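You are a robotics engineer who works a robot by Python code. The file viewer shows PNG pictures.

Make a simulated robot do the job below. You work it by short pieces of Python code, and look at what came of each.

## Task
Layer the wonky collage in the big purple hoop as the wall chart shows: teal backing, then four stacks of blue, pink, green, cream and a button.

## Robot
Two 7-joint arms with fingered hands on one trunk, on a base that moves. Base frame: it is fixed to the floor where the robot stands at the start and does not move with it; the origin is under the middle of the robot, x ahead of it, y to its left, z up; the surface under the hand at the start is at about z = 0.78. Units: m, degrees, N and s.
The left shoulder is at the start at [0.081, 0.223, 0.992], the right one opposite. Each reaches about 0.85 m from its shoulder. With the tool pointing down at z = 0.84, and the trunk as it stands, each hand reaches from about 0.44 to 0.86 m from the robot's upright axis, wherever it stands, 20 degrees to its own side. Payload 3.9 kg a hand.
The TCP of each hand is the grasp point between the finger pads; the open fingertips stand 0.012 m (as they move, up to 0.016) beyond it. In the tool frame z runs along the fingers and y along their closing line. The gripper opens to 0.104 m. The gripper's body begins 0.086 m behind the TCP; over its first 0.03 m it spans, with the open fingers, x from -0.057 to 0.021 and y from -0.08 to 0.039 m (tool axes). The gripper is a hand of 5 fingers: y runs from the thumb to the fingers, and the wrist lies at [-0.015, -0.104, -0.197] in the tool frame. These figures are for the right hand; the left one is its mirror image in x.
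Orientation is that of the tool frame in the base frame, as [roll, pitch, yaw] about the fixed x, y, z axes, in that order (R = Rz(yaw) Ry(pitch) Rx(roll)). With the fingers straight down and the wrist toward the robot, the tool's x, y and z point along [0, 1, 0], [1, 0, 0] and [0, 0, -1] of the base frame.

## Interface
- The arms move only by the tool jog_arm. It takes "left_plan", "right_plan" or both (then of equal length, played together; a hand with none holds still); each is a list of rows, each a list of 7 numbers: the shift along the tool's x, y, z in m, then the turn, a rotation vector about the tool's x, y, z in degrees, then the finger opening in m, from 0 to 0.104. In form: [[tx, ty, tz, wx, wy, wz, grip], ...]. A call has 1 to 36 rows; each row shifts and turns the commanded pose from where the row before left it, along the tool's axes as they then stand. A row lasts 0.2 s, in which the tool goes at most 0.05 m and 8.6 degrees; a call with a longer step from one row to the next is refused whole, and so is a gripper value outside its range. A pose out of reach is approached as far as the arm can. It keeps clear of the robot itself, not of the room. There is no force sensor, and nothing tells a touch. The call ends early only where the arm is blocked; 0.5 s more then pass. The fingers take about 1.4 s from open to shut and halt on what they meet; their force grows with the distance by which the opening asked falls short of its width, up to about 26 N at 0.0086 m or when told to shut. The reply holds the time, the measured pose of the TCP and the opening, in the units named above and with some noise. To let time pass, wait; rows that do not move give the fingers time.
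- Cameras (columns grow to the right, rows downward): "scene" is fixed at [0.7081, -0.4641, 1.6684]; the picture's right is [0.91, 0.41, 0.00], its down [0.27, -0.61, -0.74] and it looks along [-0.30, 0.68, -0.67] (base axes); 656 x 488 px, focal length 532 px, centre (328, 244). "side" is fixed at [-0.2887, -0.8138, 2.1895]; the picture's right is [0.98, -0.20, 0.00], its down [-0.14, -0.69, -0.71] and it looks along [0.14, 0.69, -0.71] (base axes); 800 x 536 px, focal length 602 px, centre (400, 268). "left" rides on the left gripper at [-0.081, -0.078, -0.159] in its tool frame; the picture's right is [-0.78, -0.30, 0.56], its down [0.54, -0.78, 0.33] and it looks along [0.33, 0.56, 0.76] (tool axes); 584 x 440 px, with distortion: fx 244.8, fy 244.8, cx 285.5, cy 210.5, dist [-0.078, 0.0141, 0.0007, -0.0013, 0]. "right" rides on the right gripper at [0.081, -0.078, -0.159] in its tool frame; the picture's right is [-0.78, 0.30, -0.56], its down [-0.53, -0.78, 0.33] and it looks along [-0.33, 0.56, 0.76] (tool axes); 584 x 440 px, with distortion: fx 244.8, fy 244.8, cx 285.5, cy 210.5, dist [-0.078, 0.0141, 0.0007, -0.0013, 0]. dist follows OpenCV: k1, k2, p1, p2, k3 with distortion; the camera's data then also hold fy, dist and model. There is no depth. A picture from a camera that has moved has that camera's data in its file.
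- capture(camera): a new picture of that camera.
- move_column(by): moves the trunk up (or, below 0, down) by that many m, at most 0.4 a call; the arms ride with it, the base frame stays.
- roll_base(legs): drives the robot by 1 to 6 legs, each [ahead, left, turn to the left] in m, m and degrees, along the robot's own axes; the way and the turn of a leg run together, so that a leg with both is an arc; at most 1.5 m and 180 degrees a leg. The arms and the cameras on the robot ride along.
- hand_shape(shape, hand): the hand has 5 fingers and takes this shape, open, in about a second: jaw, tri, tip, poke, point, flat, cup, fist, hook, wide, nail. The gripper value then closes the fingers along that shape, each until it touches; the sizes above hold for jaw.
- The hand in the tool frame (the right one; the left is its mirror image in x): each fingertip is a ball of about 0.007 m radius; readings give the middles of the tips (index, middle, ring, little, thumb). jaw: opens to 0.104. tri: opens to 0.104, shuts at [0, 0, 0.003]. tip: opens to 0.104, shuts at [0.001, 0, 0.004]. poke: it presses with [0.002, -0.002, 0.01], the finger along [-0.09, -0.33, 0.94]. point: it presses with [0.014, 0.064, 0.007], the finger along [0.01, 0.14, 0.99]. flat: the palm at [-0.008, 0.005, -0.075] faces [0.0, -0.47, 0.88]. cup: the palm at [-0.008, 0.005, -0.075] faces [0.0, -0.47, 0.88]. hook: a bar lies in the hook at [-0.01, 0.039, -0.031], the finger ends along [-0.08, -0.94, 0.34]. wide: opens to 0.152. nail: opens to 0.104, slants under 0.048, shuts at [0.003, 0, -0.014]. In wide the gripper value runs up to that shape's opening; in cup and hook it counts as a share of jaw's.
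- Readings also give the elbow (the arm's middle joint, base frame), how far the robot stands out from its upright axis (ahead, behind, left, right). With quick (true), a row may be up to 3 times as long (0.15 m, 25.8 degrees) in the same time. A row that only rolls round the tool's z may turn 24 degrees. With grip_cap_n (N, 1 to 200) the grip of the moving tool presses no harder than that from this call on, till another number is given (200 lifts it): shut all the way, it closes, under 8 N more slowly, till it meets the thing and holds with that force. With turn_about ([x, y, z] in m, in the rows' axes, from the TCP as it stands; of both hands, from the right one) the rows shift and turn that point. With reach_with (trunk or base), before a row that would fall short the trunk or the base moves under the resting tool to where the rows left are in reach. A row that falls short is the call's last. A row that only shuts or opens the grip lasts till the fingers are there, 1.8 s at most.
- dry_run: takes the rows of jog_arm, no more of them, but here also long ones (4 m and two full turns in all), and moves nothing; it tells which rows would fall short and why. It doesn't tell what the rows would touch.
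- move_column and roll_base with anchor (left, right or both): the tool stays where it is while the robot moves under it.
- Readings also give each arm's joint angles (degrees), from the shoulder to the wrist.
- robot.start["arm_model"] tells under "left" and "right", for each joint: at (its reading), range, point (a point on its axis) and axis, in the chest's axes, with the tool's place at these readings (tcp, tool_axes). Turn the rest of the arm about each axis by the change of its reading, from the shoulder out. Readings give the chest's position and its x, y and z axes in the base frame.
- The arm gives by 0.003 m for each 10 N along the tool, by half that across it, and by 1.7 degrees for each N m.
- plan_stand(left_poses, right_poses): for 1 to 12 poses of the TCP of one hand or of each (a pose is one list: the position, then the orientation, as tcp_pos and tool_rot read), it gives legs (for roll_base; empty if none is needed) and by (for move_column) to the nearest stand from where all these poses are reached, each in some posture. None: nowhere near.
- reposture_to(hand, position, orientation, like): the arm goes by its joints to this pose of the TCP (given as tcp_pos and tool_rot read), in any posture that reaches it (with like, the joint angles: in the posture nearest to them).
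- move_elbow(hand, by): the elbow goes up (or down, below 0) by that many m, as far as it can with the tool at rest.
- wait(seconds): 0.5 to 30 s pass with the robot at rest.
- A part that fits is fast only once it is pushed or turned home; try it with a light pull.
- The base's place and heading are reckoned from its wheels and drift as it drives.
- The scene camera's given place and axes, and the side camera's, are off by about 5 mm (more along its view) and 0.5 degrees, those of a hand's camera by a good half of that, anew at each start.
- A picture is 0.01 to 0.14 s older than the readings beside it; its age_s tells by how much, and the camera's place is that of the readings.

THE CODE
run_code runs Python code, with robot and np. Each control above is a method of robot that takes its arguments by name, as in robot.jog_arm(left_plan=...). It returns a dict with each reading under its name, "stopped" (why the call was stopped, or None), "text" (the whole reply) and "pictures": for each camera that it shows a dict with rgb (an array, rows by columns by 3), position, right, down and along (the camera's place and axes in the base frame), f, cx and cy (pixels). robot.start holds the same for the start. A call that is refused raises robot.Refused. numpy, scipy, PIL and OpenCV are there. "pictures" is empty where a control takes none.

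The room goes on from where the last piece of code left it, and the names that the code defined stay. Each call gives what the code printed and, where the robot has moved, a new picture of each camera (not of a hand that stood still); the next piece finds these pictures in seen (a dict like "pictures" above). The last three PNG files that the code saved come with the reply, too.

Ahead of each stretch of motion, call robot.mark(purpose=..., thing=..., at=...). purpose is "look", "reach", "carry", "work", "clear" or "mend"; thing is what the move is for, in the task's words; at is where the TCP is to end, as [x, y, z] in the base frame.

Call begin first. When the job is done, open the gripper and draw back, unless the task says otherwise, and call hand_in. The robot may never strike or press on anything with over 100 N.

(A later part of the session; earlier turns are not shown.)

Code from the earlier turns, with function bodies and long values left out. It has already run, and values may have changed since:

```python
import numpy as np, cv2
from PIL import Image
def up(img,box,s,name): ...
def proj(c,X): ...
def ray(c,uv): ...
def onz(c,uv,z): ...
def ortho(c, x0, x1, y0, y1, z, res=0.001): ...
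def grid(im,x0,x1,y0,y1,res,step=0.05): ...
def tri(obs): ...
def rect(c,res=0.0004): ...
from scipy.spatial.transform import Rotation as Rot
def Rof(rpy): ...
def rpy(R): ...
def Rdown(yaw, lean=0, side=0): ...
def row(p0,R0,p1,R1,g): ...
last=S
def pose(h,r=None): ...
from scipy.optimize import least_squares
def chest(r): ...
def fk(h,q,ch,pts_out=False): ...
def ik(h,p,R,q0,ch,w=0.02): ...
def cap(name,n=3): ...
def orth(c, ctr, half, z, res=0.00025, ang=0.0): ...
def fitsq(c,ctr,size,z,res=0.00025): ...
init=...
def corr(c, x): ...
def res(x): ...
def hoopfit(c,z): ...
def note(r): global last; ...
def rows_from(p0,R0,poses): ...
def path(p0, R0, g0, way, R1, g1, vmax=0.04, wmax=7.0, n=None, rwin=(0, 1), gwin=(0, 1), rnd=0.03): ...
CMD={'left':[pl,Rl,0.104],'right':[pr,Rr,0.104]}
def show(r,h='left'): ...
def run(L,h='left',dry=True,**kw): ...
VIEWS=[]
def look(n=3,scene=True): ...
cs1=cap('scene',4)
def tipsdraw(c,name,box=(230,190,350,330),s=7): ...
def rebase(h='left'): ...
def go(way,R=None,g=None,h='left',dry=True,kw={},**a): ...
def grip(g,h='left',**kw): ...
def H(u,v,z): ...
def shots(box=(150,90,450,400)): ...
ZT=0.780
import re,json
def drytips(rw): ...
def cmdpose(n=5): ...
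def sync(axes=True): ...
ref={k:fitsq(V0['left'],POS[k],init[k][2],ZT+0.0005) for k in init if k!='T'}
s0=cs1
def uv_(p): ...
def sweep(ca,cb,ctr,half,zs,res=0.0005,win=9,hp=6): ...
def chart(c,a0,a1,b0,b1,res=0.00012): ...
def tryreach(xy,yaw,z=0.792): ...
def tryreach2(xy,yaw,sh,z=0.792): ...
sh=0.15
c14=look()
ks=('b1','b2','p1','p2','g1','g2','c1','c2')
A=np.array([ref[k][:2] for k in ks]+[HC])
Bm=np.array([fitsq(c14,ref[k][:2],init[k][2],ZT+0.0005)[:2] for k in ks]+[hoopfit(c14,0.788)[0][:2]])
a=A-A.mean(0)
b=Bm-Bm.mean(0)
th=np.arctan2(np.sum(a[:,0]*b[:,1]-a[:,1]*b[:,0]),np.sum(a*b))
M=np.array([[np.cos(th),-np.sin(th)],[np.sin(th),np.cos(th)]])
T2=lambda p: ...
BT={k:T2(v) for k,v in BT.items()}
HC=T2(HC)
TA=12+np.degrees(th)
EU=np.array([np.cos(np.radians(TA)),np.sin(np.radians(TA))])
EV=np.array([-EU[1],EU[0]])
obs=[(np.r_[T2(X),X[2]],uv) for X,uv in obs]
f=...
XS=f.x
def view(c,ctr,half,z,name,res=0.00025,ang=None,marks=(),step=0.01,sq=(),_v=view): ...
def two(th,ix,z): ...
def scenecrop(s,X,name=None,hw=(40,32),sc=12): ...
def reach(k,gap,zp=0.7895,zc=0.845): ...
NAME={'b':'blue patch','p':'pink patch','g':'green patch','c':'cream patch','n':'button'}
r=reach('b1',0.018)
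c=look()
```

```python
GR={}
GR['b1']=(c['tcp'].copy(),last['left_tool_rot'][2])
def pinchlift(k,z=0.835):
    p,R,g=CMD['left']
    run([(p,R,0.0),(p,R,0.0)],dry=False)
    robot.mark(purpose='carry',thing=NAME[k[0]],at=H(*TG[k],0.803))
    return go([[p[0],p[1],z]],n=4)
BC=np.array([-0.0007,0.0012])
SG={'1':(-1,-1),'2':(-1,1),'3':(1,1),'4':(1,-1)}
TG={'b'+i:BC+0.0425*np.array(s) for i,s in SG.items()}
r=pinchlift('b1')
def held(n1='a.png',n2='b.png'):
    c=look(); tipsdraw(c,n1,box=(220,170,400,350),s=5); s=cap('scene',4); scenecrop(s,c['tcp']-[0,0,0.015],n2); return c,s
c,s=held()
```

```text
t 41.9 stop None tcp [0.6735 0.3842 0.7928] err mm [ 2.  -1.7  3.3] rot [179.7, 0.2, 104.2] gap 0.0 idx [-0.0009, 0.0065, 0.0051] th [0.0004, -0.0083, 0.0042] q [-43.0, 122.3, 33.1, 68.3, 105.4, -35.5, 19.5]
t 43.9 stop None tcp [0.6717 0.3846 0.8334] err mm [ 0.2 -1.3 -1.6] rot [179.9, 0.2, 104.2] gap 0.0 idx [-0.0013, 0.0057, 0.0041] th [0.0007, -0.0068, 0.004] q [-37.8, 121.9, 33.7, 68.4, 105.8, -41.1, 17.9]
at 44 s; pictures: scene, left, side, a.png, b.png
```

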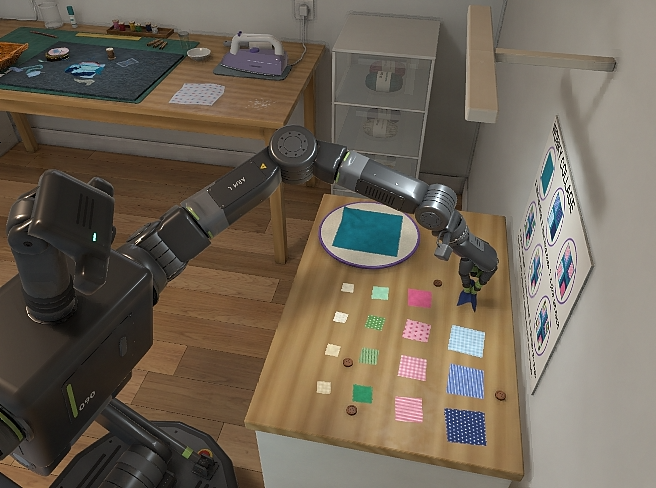

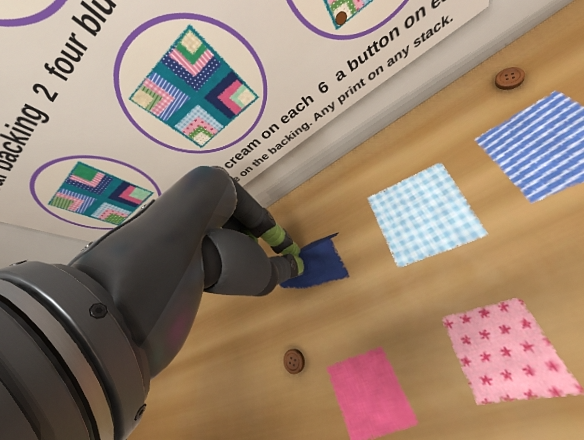

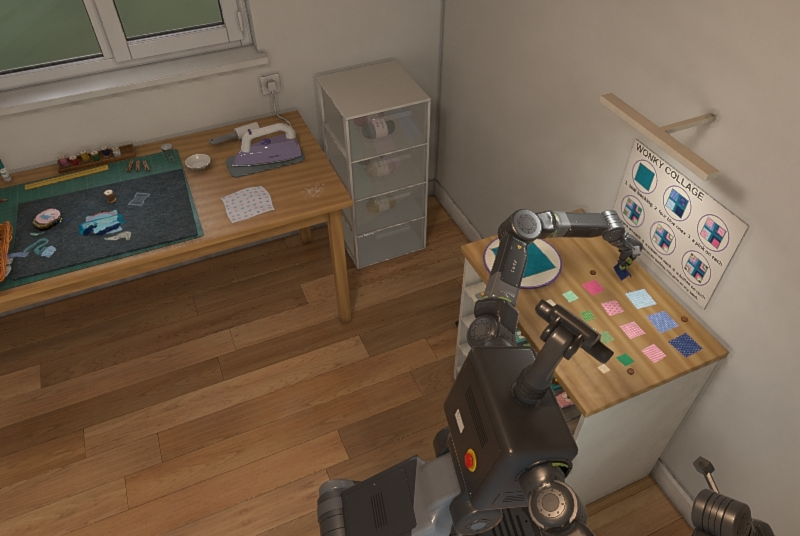

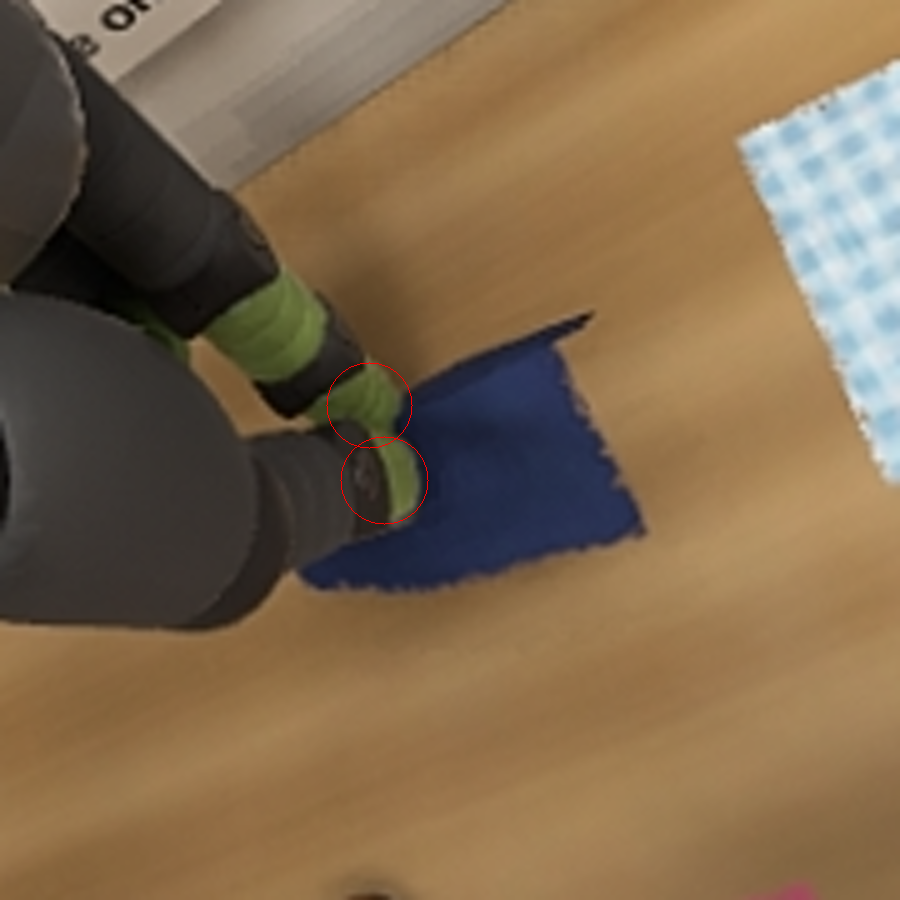

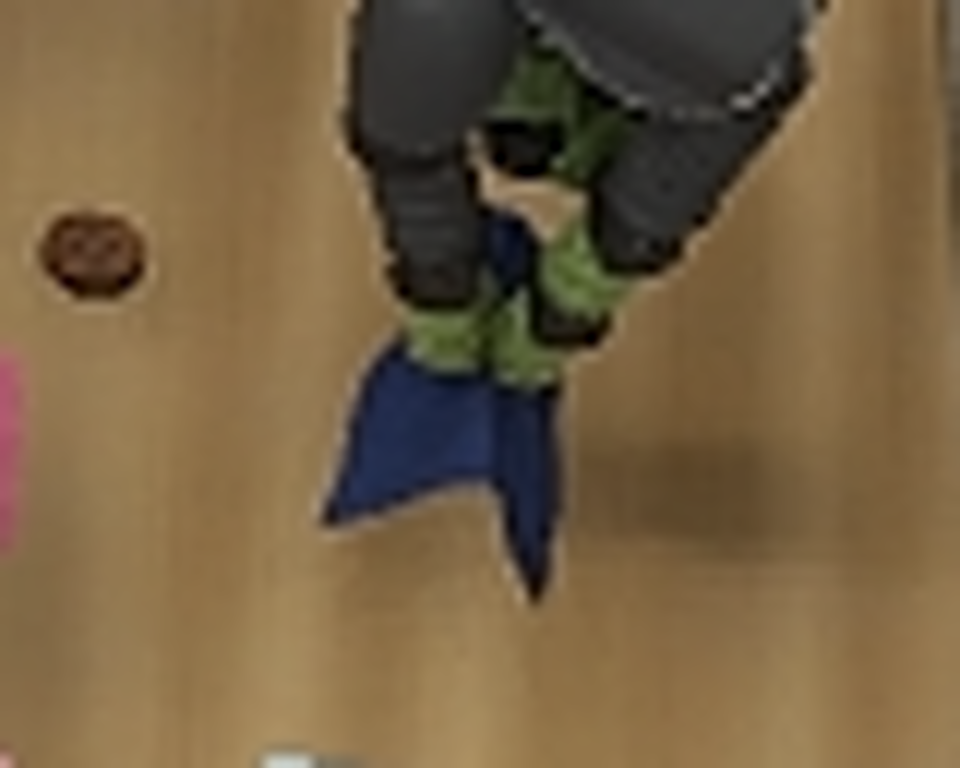

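```python
def tgt(k,du=0,dv=0,z=0.8): return np.array(H(TG[k][0]+du,TG[k][1]+dv,z))
k='b1'; p0=CMD['left'][0]
r=go([[p0[0],p0[1],0.85],tgt(k,0.04,0,0.85),tgt(k,0.027,-0.0005,0.831)],Rdown(90+TA-0.3),vmax=0.04,rwin=(0.1,0.8))
c,s=held()
view(c,tgt(k),0.07,0.7905,'c.png',res=0.00018,sq=[(*tgt(k)[:2],TA,0.0686)],marks=[c['tcp']])
```

```text
t 46.6 stop None tcp [0.3795 0.48   0.8297] err mm [ 0.6  0.2 -1.3] rot [179.9, -0.1, 101.3] gap 0.0 idx [-0.0013, 0.0057, 0.0041] th [0.0001, -0.0074, 0.0043] q [-5.8, 57.4, 64.8, 101.5, 67.1, -94.4, -9.7]
at 47 s; pictures: scene, left, side, a.png, b.png, c.png
```

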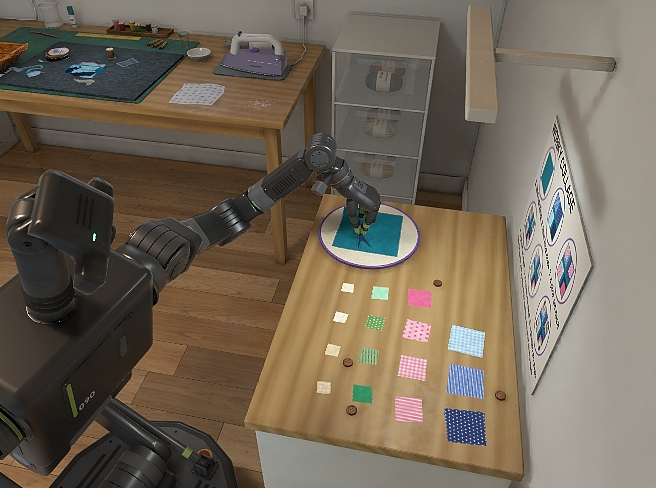

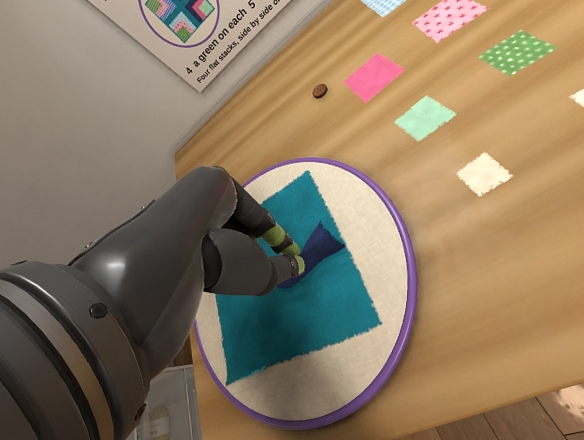

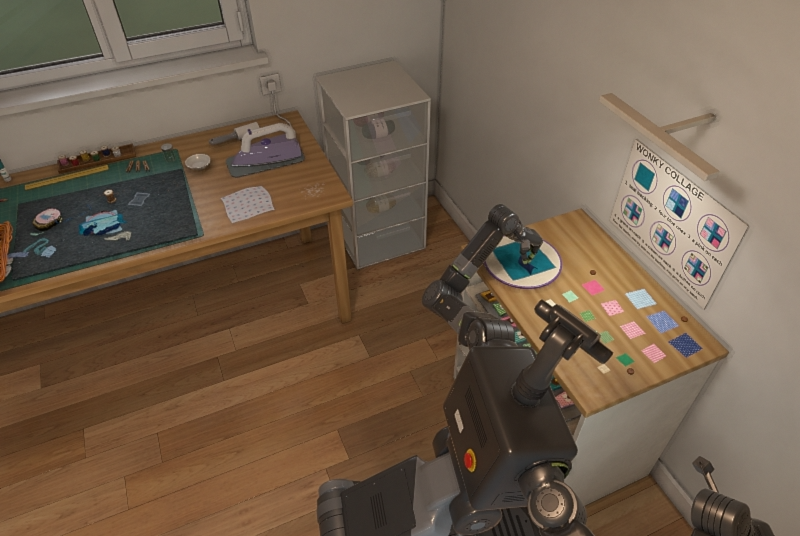

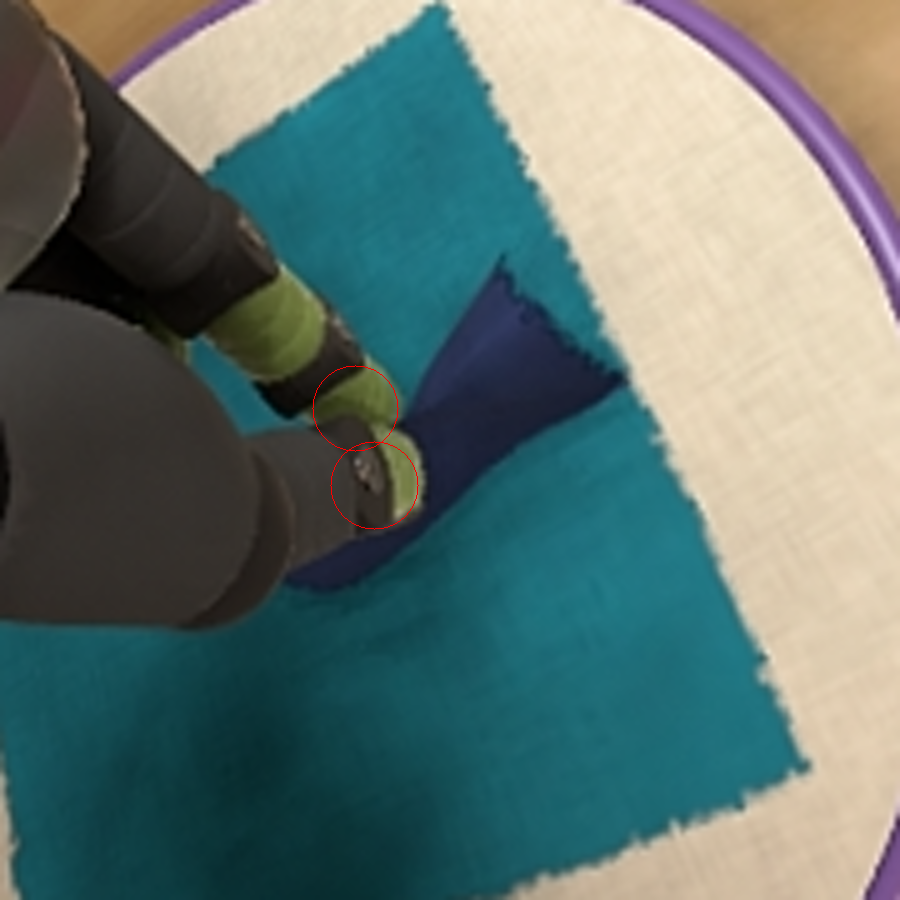

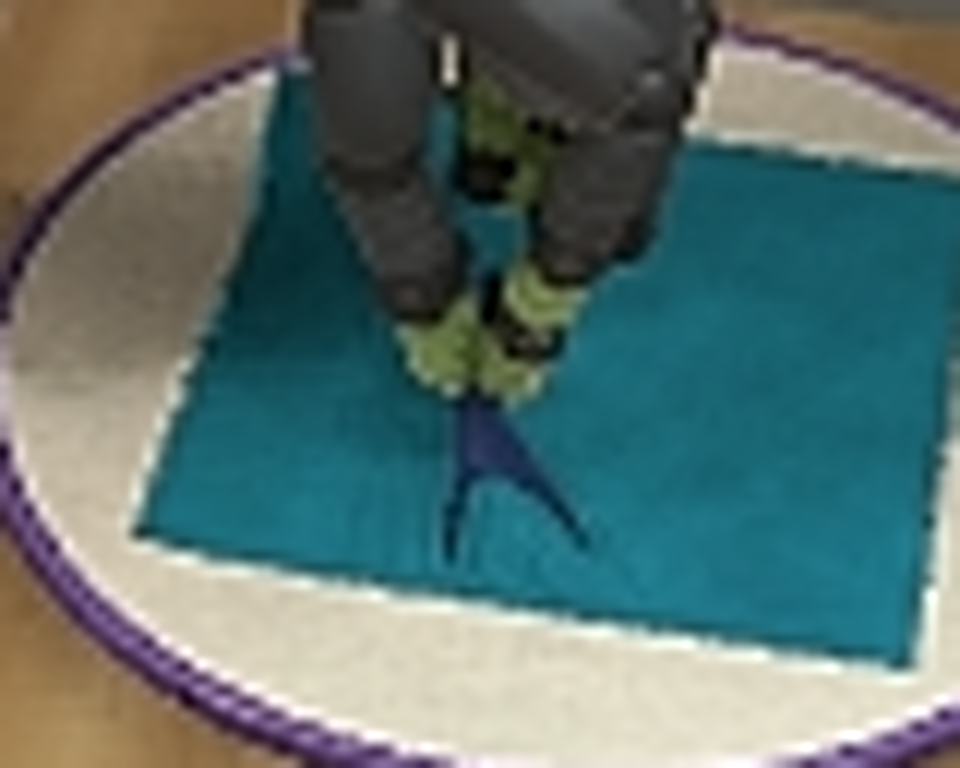

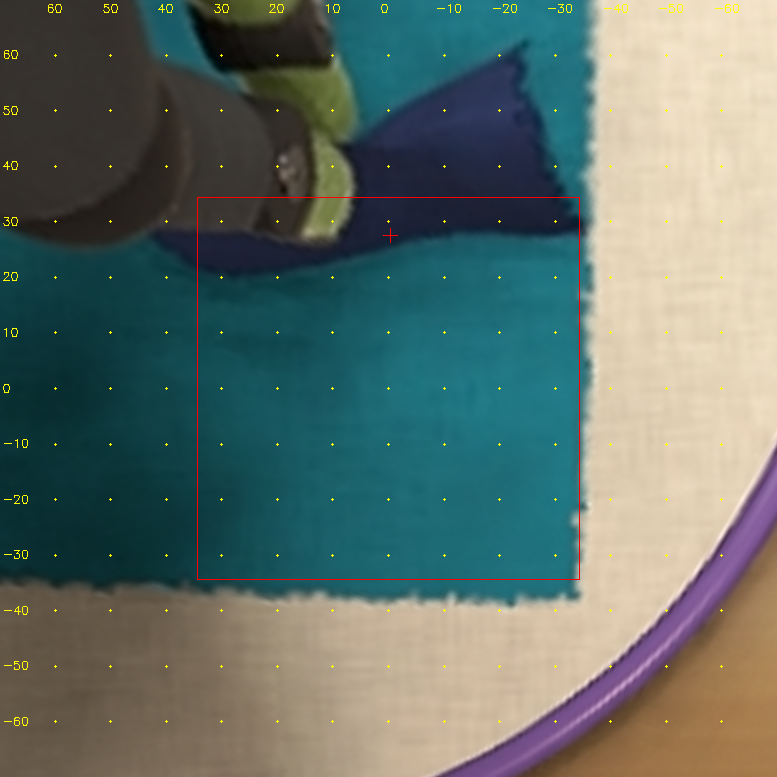

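```python
def cropuv(s,X,px,hw=(40,32),sc=12):
    uv=proj(corr(s,XS),X).round().astype(int); return (uv[0]-hw[0]+(px[0]+0.5)/sc-0.5,uv[1]-hw[1]+(px[1]+0.5)/sc-0.5)
def tipuv(px,box=(220,170),sc=5): return (box[0]+(px[0]+0.5)/sc-0.5,box[1]+(px[1]+0.5)/sc-0.5)
def rel(X,c): d=np.array(X)-c['tcp']; return np.round([d[:2]@EU*1000,d[:2]@EV*1000,d[2]*1000],1)
X0=c['tcp']-[0,0,0.015]
for a,b in (((630,380),(449,566)),((503,255),(588,550)),((500,285),(490,475))):
    X,e=tri([(c,tipuv(a)),(corr(s,XS),cropuv(s,X0,b))]); print(rel(X,c),e)
print(view(c,HC,(0.14,0.14),0.7905,'a.png',res=0.0003,sq=[(*HC,TA,0.161)],marks=[c['tcp']],step=0.02).shape)
```

```text
[ -1.1 -36.3 -31.7] [array([-1.8, -1. ]), array([-0.6,  0.3])]
[ 27.7 -28.1 -27.4] [array([0.3, 0.2]), array([ 0.1, -0.1])]
[  8.7 -33.5  -4.5] [array([2.6, 1.1]), array([ 0.7, -0.6])]
(933, 933, 3)
at 47 s; pictures: a.png
```

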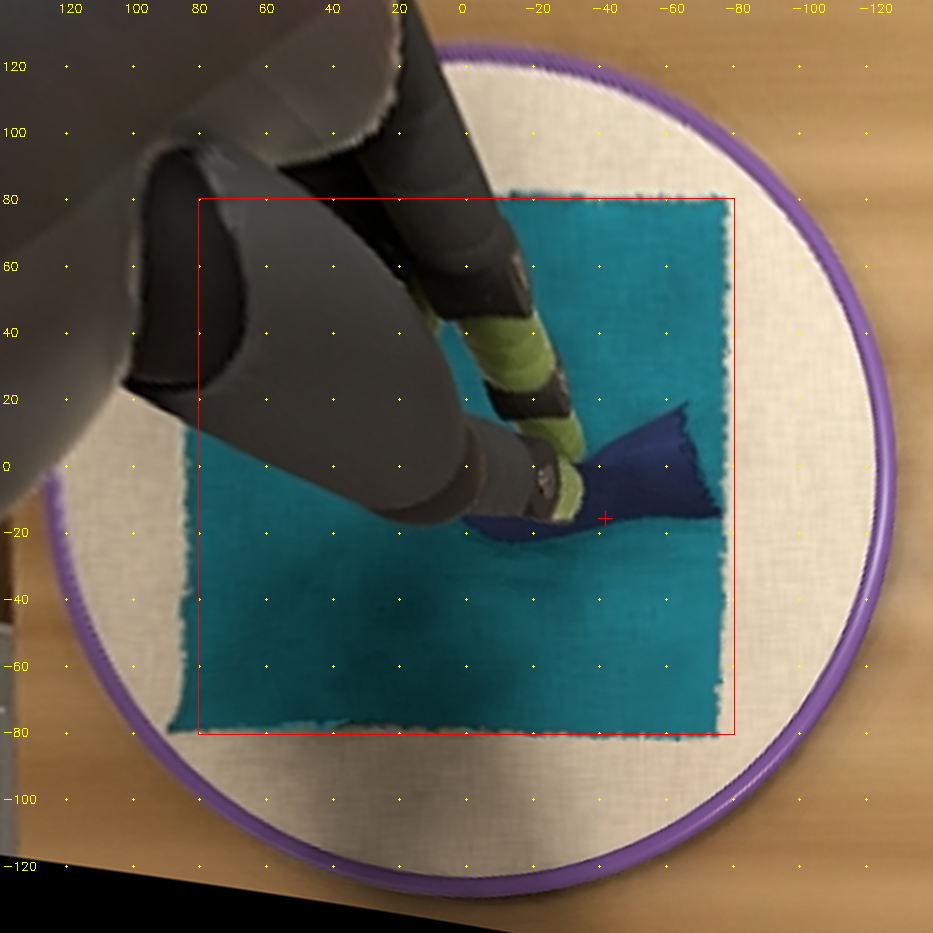

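```python
for v in VIEWS:
    Rc=np.array([v['right'],v['down'],v['along']]).T
    Rr_=v['R'].T@Rc
    if v is VIEWS[0]: Rc0=Rr_
    print((v['R'].T@(v['position']-v['tcp'])*1000).round(1),np.degrees(Rot.from_matrix(Rr_@Rc0.T).as_rotvec()).round(2),v['tips'][0],v['tips'][4],v['age_s'])
for z in (0.788,0.790): print(hoopfit(c,z),hoopfit(c14,z),HC)
for k in ('p1','g1','c1'): print(k,((fitsq(c,ref[k][:2],init[k][2],ZT+0.0005)-ref[k])*[1000,1000,1,1000]).round(1))
```

```text
[ -79.7  -76.2 -159.1] [-0.  0.  0.] [-0.0003  0.0202  0.004 ] [ 0.0002 -0.0212  0.0034] 0.09
[ -79.8  -77.1 -158.8] [-0.07  0.07  0.12] [-0.0003  0.0202  0.004 ] [ 0.0002 -0.0212  0.0034] 0.092
[ -81.2  -76.3 -158.8] [0.25 0.01 0.12] [-0.0011  0.0137  0.0052] [-0.0002 -0.0132  0.0029] 0.119
[ -82.3  -77.  -159.3] [0.09 0.26 0.24] [-0.0014  0.0055  0.0035] [ 0.     -0.0073  0.0046] 0.102
[ -80.6  -77.8 -159.1] [0.17 0.21 0.21] [-0.0008  0.0055  0.0038] [ 0.     -0.0073  0.0046] 0.095
[ -80.4  -76.8 -158.6] [-0.01  0.17  0.22] [-0.0008  0.0055  0.0038] [ 0.     -0.0073  0.0046] 0.102
[ -79.8  -77.5 -160. ] [0.05 0.1  0.1 ] [-0.0008  0.0055  0.0038] [ 0.     -0.0073  0.0046] 0.109
[ -80.7  -77.8 -158.9] [-0.06  0.08  0.28] [0.0002 0.022  0.0039] [-0.0004 -0.0235  0.0031] 0.109
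[ -80.4  -76.3 -158.1] [0.14 0.2  0.14] [-0.0001  0.0474  0.0036] [-0.0001 -0.0483  0.0024] 0.105
[ -80.4  -78.7 -158.3] [-0.    0.08  0.22] [0.0002 0.0515 0.0036] [-0.0001 -0.0524  0.0037] 0.112
[ -79.3  -76.9 -158.9] [-0.05  0.02  0.22] [-0.0008  0.0181  0.0026] [ 0.0003 -0.018   0.0023] 0.106
[ -80.9  -76.4 -158.9] [ 0.09 -0.03  0.13] [-0.001   0.0465  0.0029] [ 0.0008 -0.0479  0.0026] 0.108
[ -81.4  -77.6 -159.9] [ 0.05 -0.05  0.26] [0.0003 0.0223 0.0046] [-0.0001 -0.0244  0.0031] 0.099
[ -80.6  -77.2 -158.7] [0.15 0.06 0.21] [0.0002 0.0222 0.0038] [ 0.0004 -0.0227  0.003 ] 0.103
[ -80.1  -77.5 -158.1] [ 0.04 -0.02  0.33] [-0.0003  0.0152  0.0047] [ 0.0001 -0.0166  0.0023] 0.1
[ -79.7  -76.6 -161. ] [0.16 0.08 0.14] [-0.0013  0.0057  0.0041] [ 0.0007 -0.0068  0.004 ] 0.116
[ -81.6  -77.1 -159.1] [-0.03  0.08  0.04] [-0.0013  0.0057  0.0041] [ 0.0001 -0.0074  0.0043] 0.118
(array([0.3863, 0.5249, 0.1239]), 51, np.float64(0.0002)) (array([0.3858, 0.5245, 0.1243]), 40, np.float64(0.0003)) [0.3862945  0.52399287]
(array([0.3856, 0.5235, 0.1227]), 50, np.float64(0.0002)) (array([0.3856, 0.5228, 0.1233]), 41, np.float64(0.0002)) [0.3862945  0.52399287]
p1 [ 0.1  1.5 -0.1 -0.3]
g1 [0.5 1.3 0.1 0. ]
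c1 [ 0.7  1.1  0.3 -0. ]
at 47 s; pictures: none, as the robot has not moved
```

```python
HE_t=np.mean([v['R'].T@(v['position']-v['tcp']) for v in VIEWS],0)
HE_R=Rot.from_matrix([v['R'].T@np.array([v['right'],v['down'],v['along']]).T for v in VIEWS]).mean().as_matrix()
def look(n=3):
    c=cap('left',n); c.pop('all'); p,R=pose('left')
    U,_,Vt=np.linalg.svd(np.array([c['right'],c['down'],c['along']]).T); R2=U@Vt@HE_R.T
    Rm=Rot.from_matrix([R,R2]).mean().as_matrix(); p2=c['position']-Rm@HE_t; pm=(p+p2)/2
    c['raw']=(c['position'].copy(),p); c['tcp'],c['R']=pm,Rm; c['position']=pm+Rm@HE_t
    c['right'],c['down'],c['along']=(Rm@HE_R).T
    c['tips']=np.array(last['left_fingertips']); VIEWS.append(c); return c
BC=np.array([0.0,0.003]); BA=-1.0
def rot2(v,a): a=np.radians(a); return np.array([v[0]*np.cos(a)-v[1]*np.sin(a),v[0]*np.sin(a)+v[1]*np.cos(a)])
TG={'b'+i:BC+rot2(0.0425*np.array(s),BA) for i,s in SG.items()}
k='b1'
robot.mark(purpose='carry',thing='blue patch',at=[float(v) for v in tgt(k,-0.005,0,0.833)])
r=go([tgt(k,-0.005,-0.001,0.833)],n=4)
c,s=held()
```

```text
t 48.3 stop None tcp [0.3465 0.4758 0.833 ] err mm [-0.6  0.5  0. ] rot [-179.8, 0.0, 101.3] gap 0.0 idx [-0.0013, 0.0057, 0.0041] th [0.0001, -0.0074, 0.0043] q [-7.6, 54.1, 71.0, 104.8, 67.7, -99.1, -11.5]
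at 49 s; pictures: scene, left, side, a.png, b.png
```

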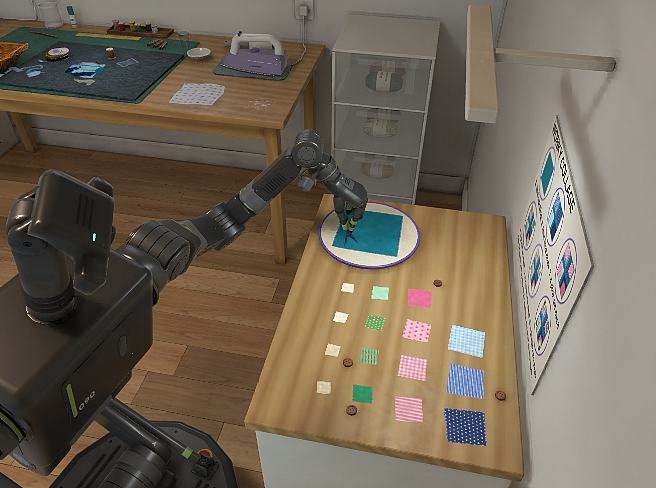

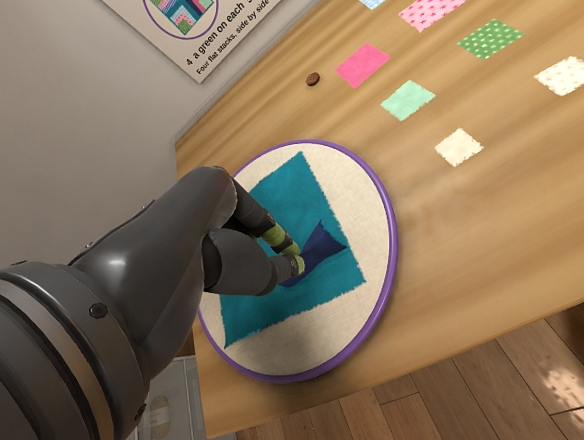

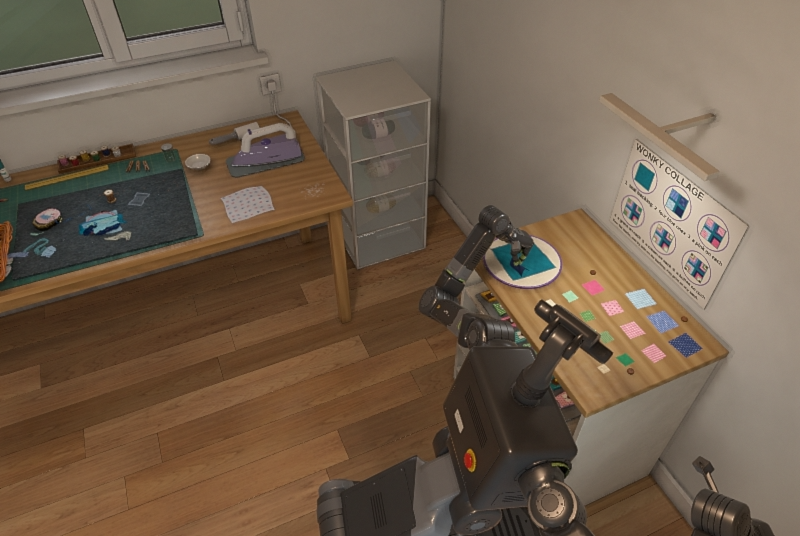

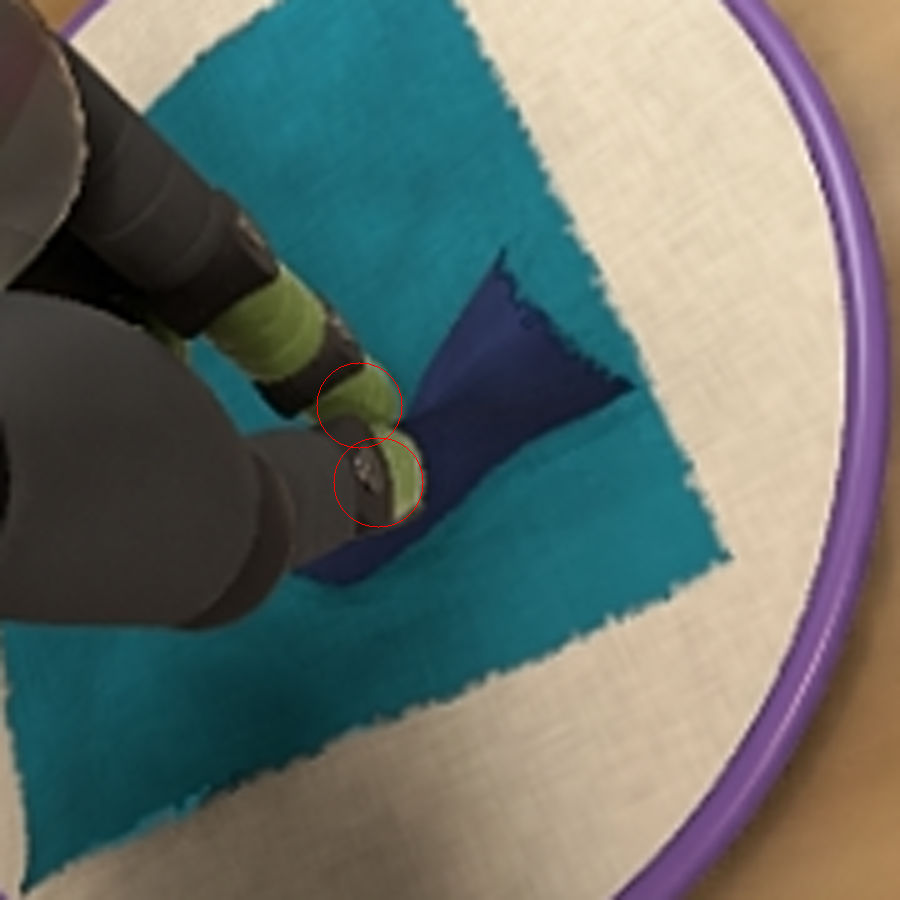

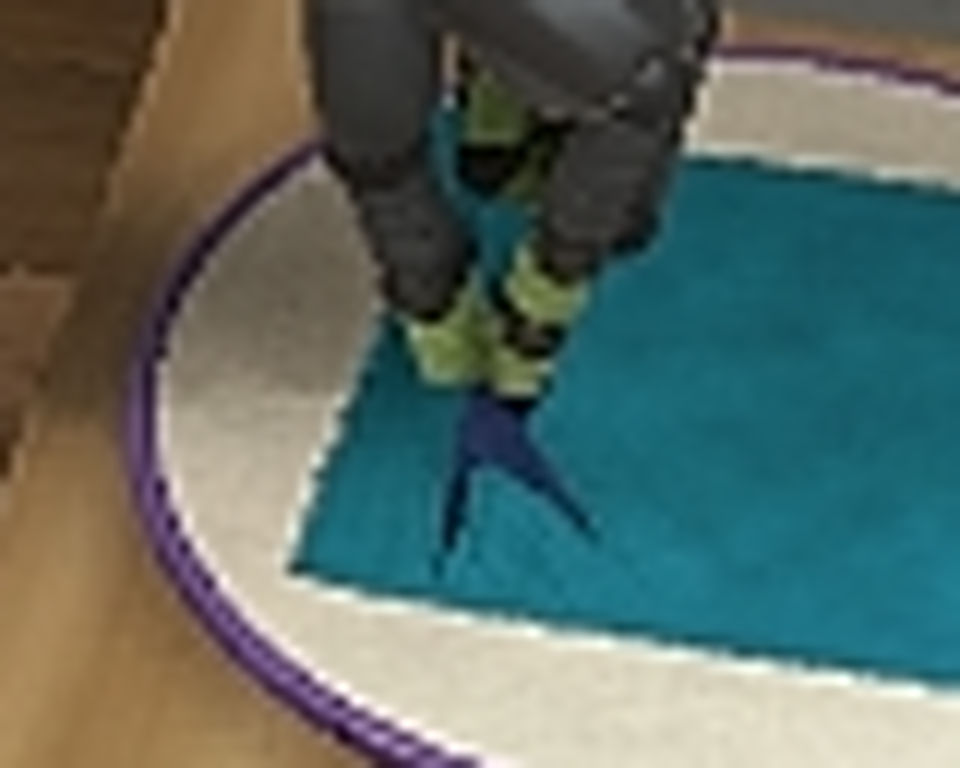

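```python
r=grip(0.034)
c,s=held(); view(c,tgt(k),0.07,0.791,'c.png',res=0.00018,sq=[(*tgt(k)[:2],TA+BA,0.0686)],marks=[c['tcp']]);
```

```text
t 50.0 stop None tcp [0.3468 0.4759 0.8332] err mm [-0.3  0.6  0.2] rot [-179.8, 0.0, 101.3] gap 0.0356 idx [-0.0009, 0.0256, 0.0044] th [-0.0001, -0.0251, 0.0021] q [-7.6, 54.2, 70.9, 104.7, 67.7, -99.1, -11.5]
at 50 s; pictures: scene, left, side, a.png, b.png, c.png
```

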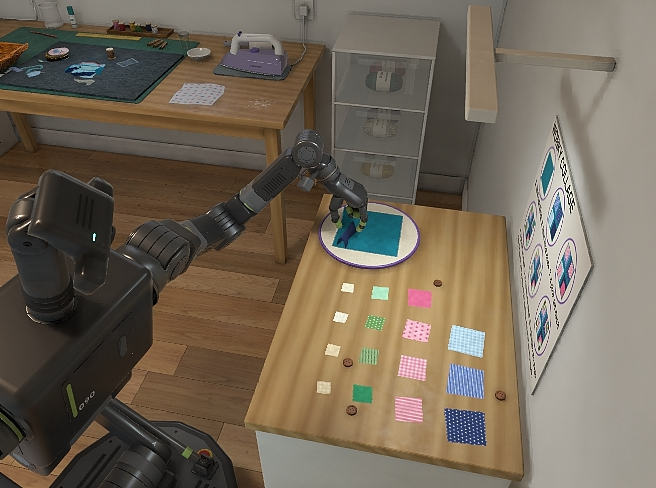

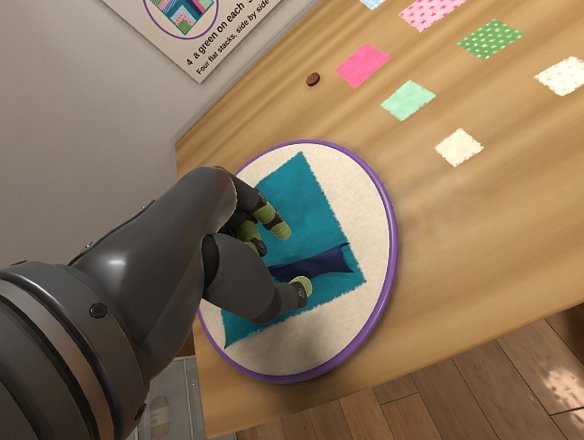

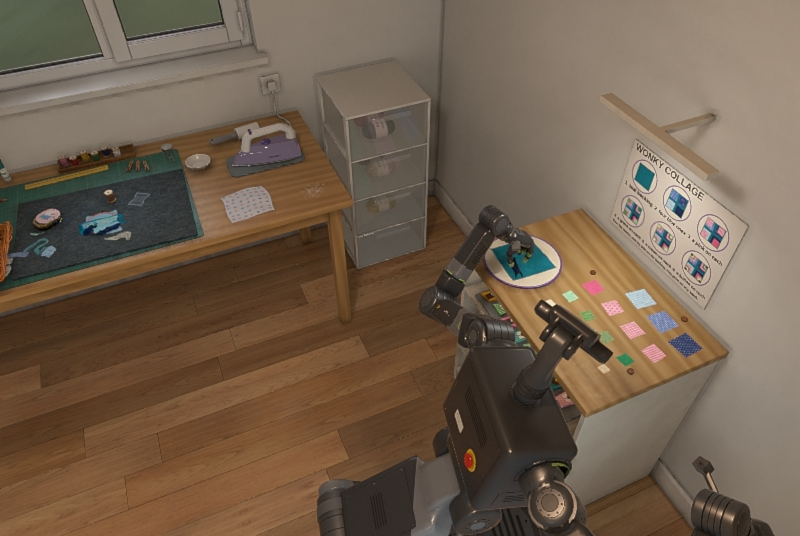

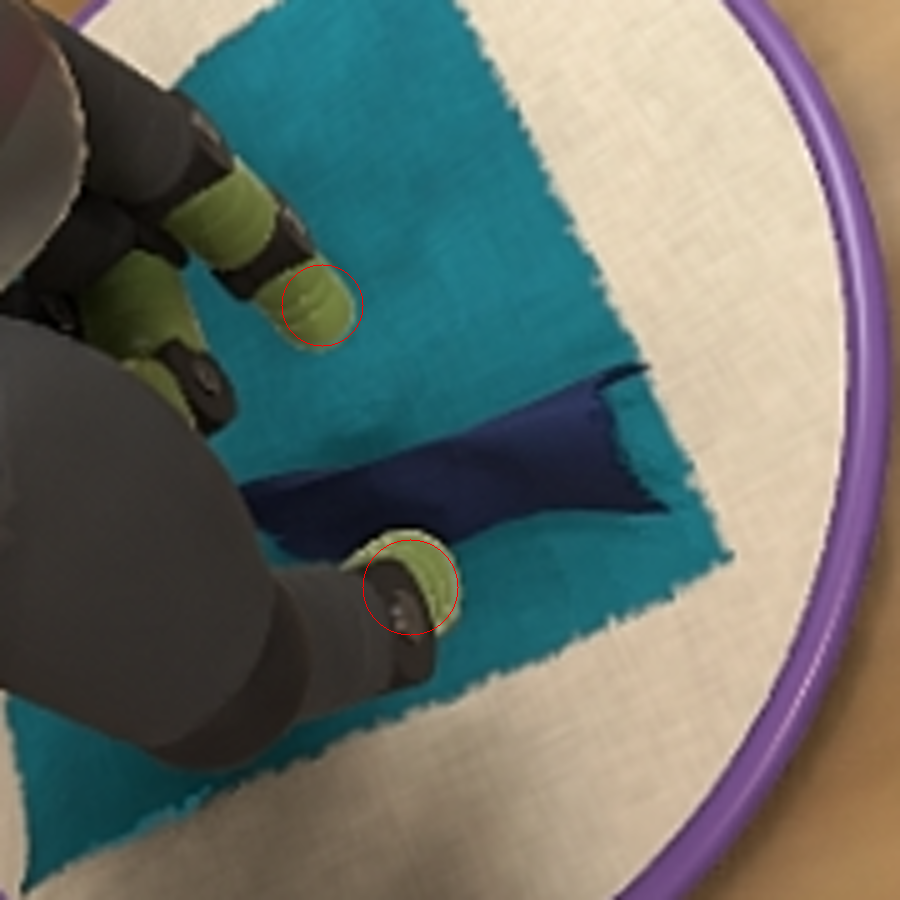

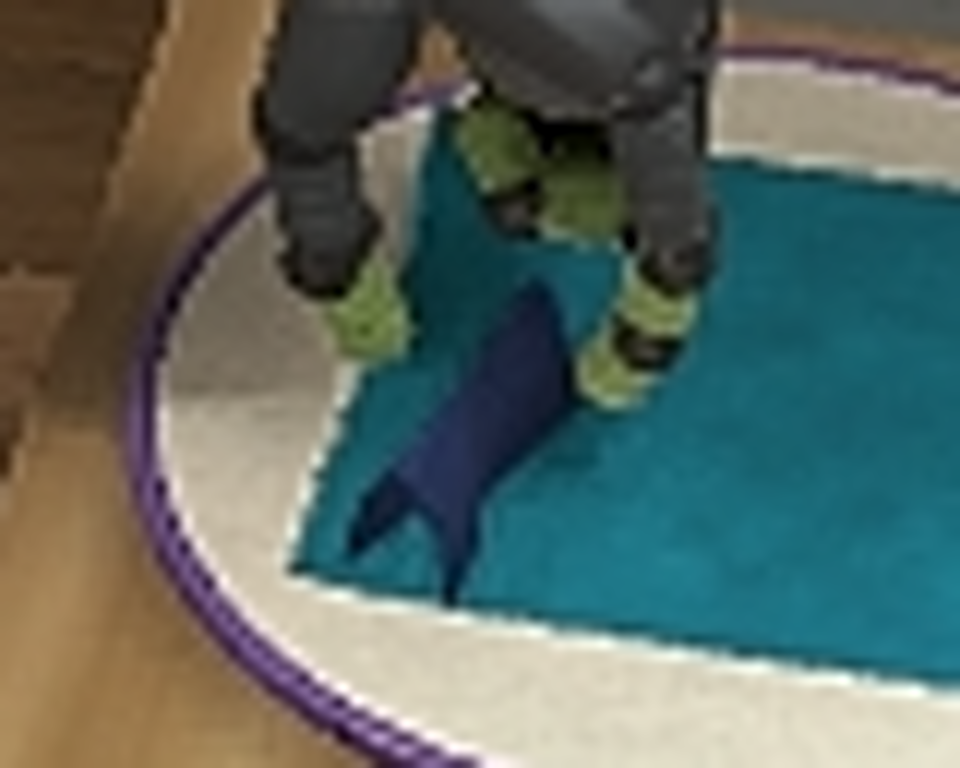

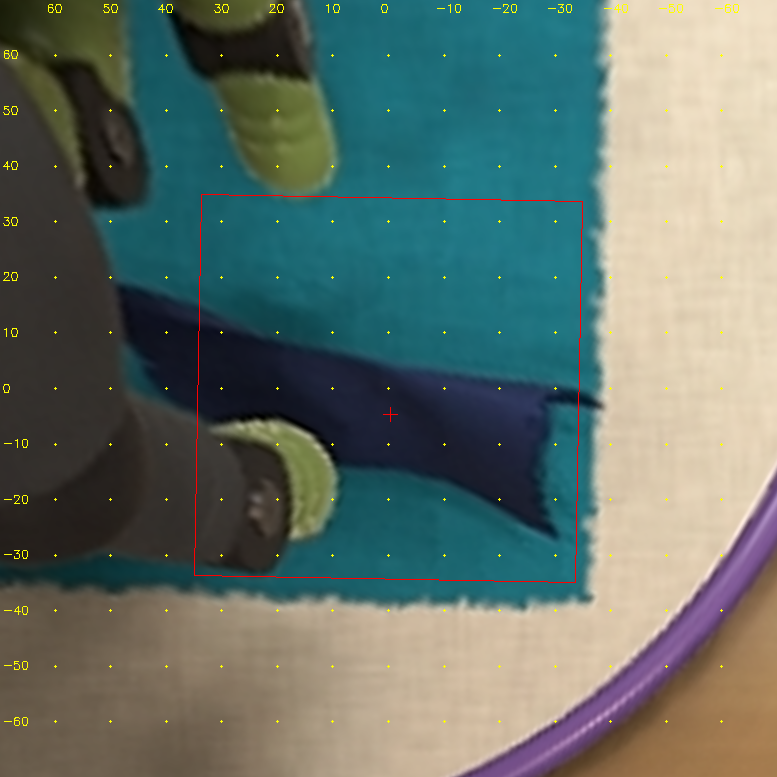

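```python
cA,sA=c,s
r=note(robot.wait(seconds=1.5)); show(r)
c=look(5); s=cap('scene',6); d=cap('side',6)
up(c['rgb'],(255,225,365,305),9,'a.png'); up(s['rgb'],(328,214,368,254),22,'b.png'); up(d['rgb'],(500,250,535,285),24,'c.png')
print(np.abs(c['rgb'].astype(int)-cA['rgb'])[230:300,260:360].max())
```

```text
t 51.5 stop None tcp [0.3468 0.4759 0.8332] err mm [-0.3  0.6  0.2] rot [-179.8, 0.0, 101.3] gap 0.0356 idx [-0.0009, 0.0256, 0.0044] th [-0.0001, -0.0251, 0.0021] q [-7.6, 54.2, 70.9, 104.7, 67.7, -99.1, -11.5]
99
at 51 s; pictures: scene, side, a.png, b.png, c.png
```

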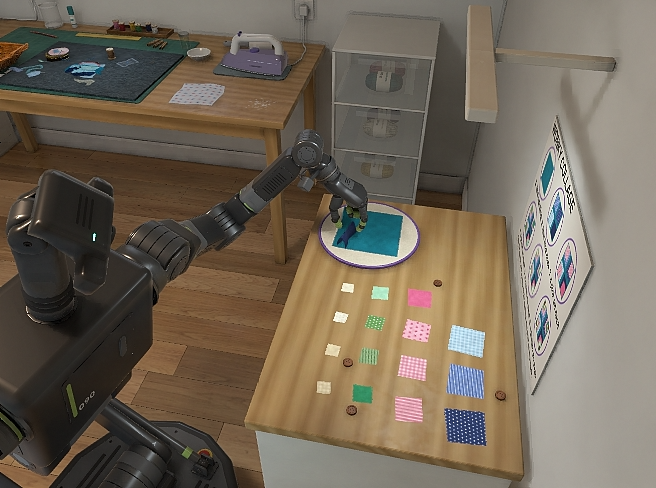

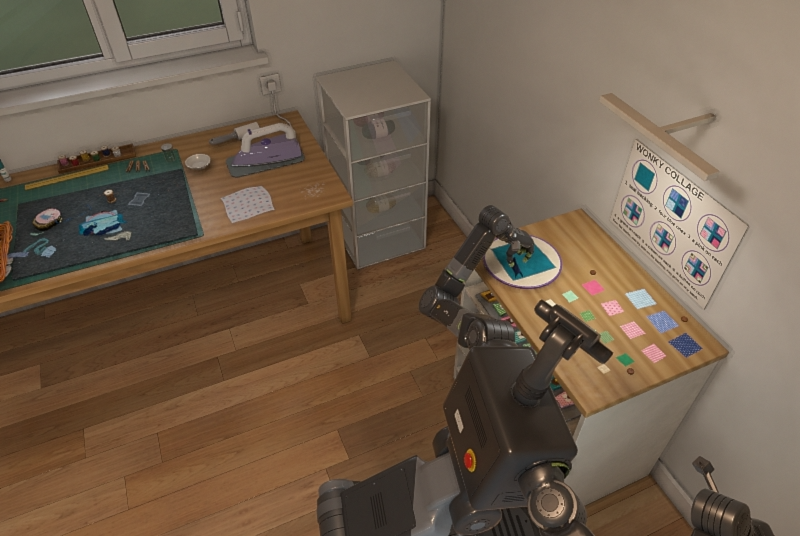

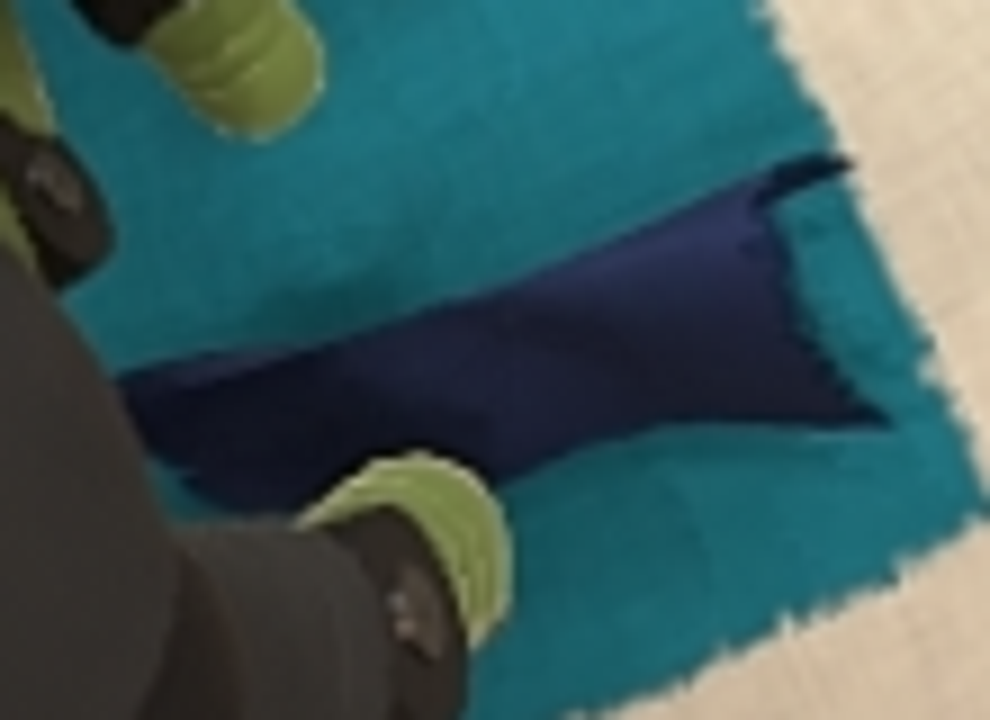

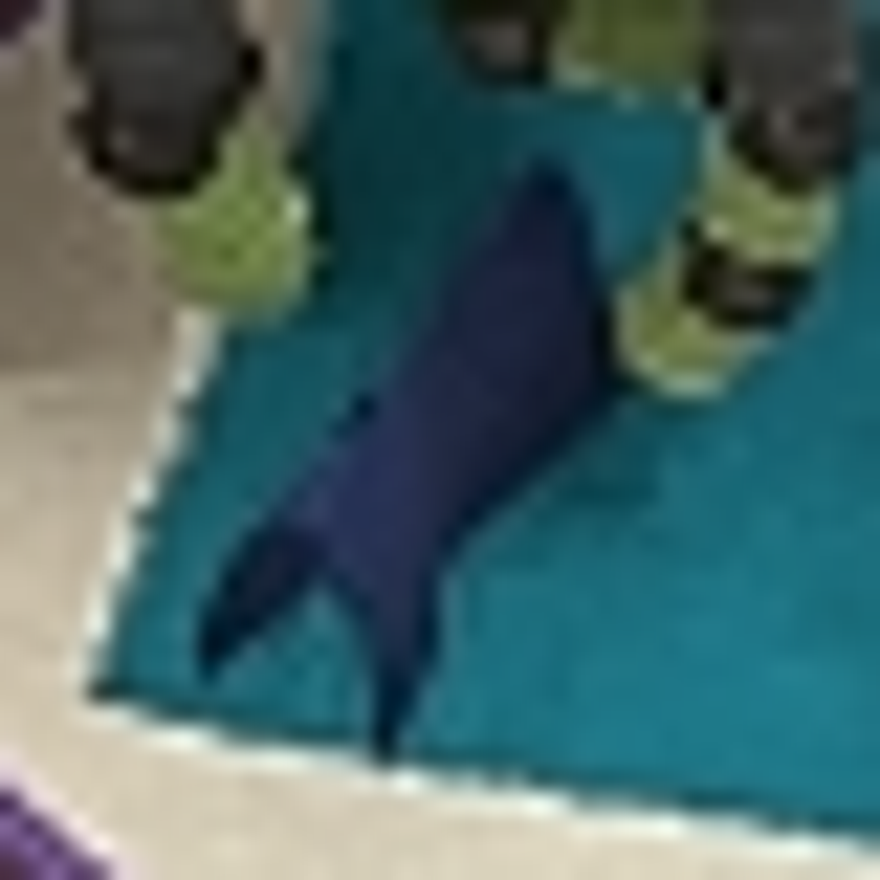

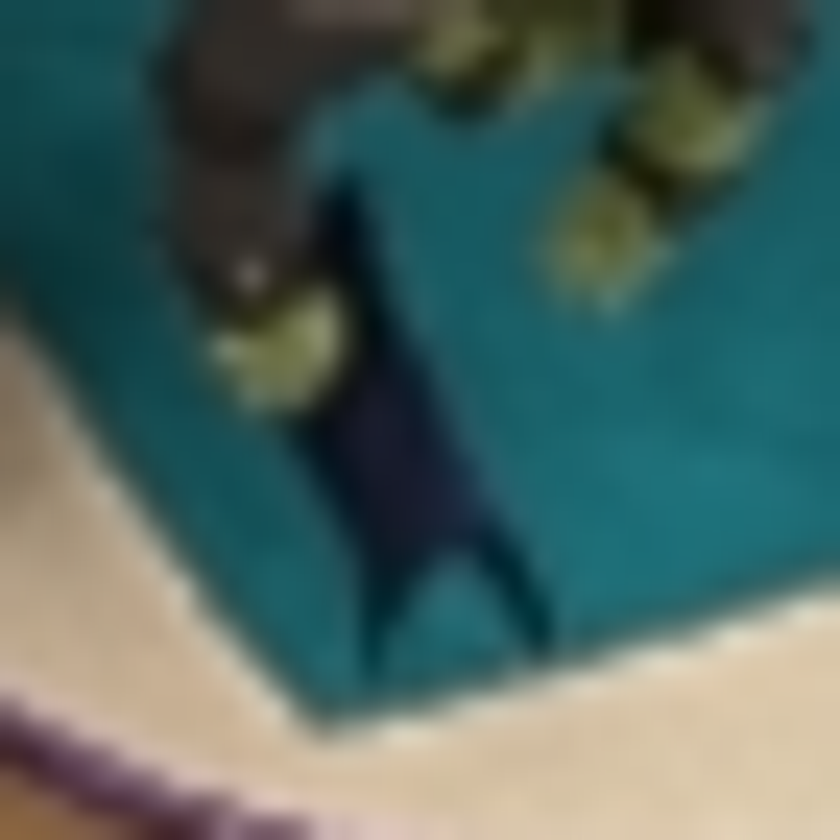

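```python
def cr(box,sc,px): return (box[0]+(px[0]+0.5)/sc-0.5,box[1]+(px[1]+0.5)/sc-0.5)
def relT(X,k): d=np.array(X)-tgt(k,0,0,0.791); return np.round([d[:2]@EU*1000,d[:2]@EV*1000,d[2]*1000],1)
sc_=corr(s,XS)
for nm,a,b in (('near R',(890,420),(208,680)),('far R',(853,163),(385,770)),('ridge R',(762,205),(325,560)),('ridge L',(100,390),(548,155))):
    X,e=tri([(c,cr((255,225),9,a)),(sc_,cr((328,214),22,b))]); print(nm,relT(X,k),e)
print('near edge on ground',[relT(onz(c,np.array(cr((255,225),9,a)),0.791),k) for a in ((890,420),(700,422),(600,440),(500,485),(240,510),(180,480))])
print('far edge on ground',[relT(onz(sc_,np.array(cr((328,214),22,b)),0.791),k) for b in ((385,770),(440,640),(455,560),(530,480),(625,390))])
print('teal corner',relT(onz(sc_,np.array(cr((328,214),22,(88,695))),0.791),k),relT(onz(c,np.array(cr((255,225),9,(995,515))),0.791),k))
print(relT(c['tcp'],k))
```

```text
near R [-26.4 -30.5   0.6] [array([-0.4, -0.3]), array([-0.1,  0.1])]
far R [ -3.6 -38.9  -0.5] [array([0.6, 0.3]), array([ 0.2, -0.1])]
ridge R [-12.3 -35.2  25.6] [array([-0., -0.]), array([-0.,  0.])]
ridge L [ 1.  28.  35.4] [array([-0.1, -0. ]), array([-0.,  0.])]
near edge on ground [array([-26.6, -30.6,   0. ]), array([-18.1, -13.7,   0. ]), array([-14.9,  -3.5,   0. ]), array([-14. ,   8.4,   0. ]), array([-2.5, 38. ,  0. ]), array([ 4. , 44.2,  0. ])]
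far edge on ground [array([ -3.9, -40. ,   0. ]), array([ -1.9, -17.1,   0. ]), array([-2.8, -3.3,  0. ]), array([ 3.1, 12.4,  0. ]), array([11. , 30.5,  0. ])]
teal corner [-38.9 -35.   -0. ] [-38.4 -35.4   0. ]
[-4.8 -0.4 41.9]
at 51 s; pictures: none, as the robot has not moved
```

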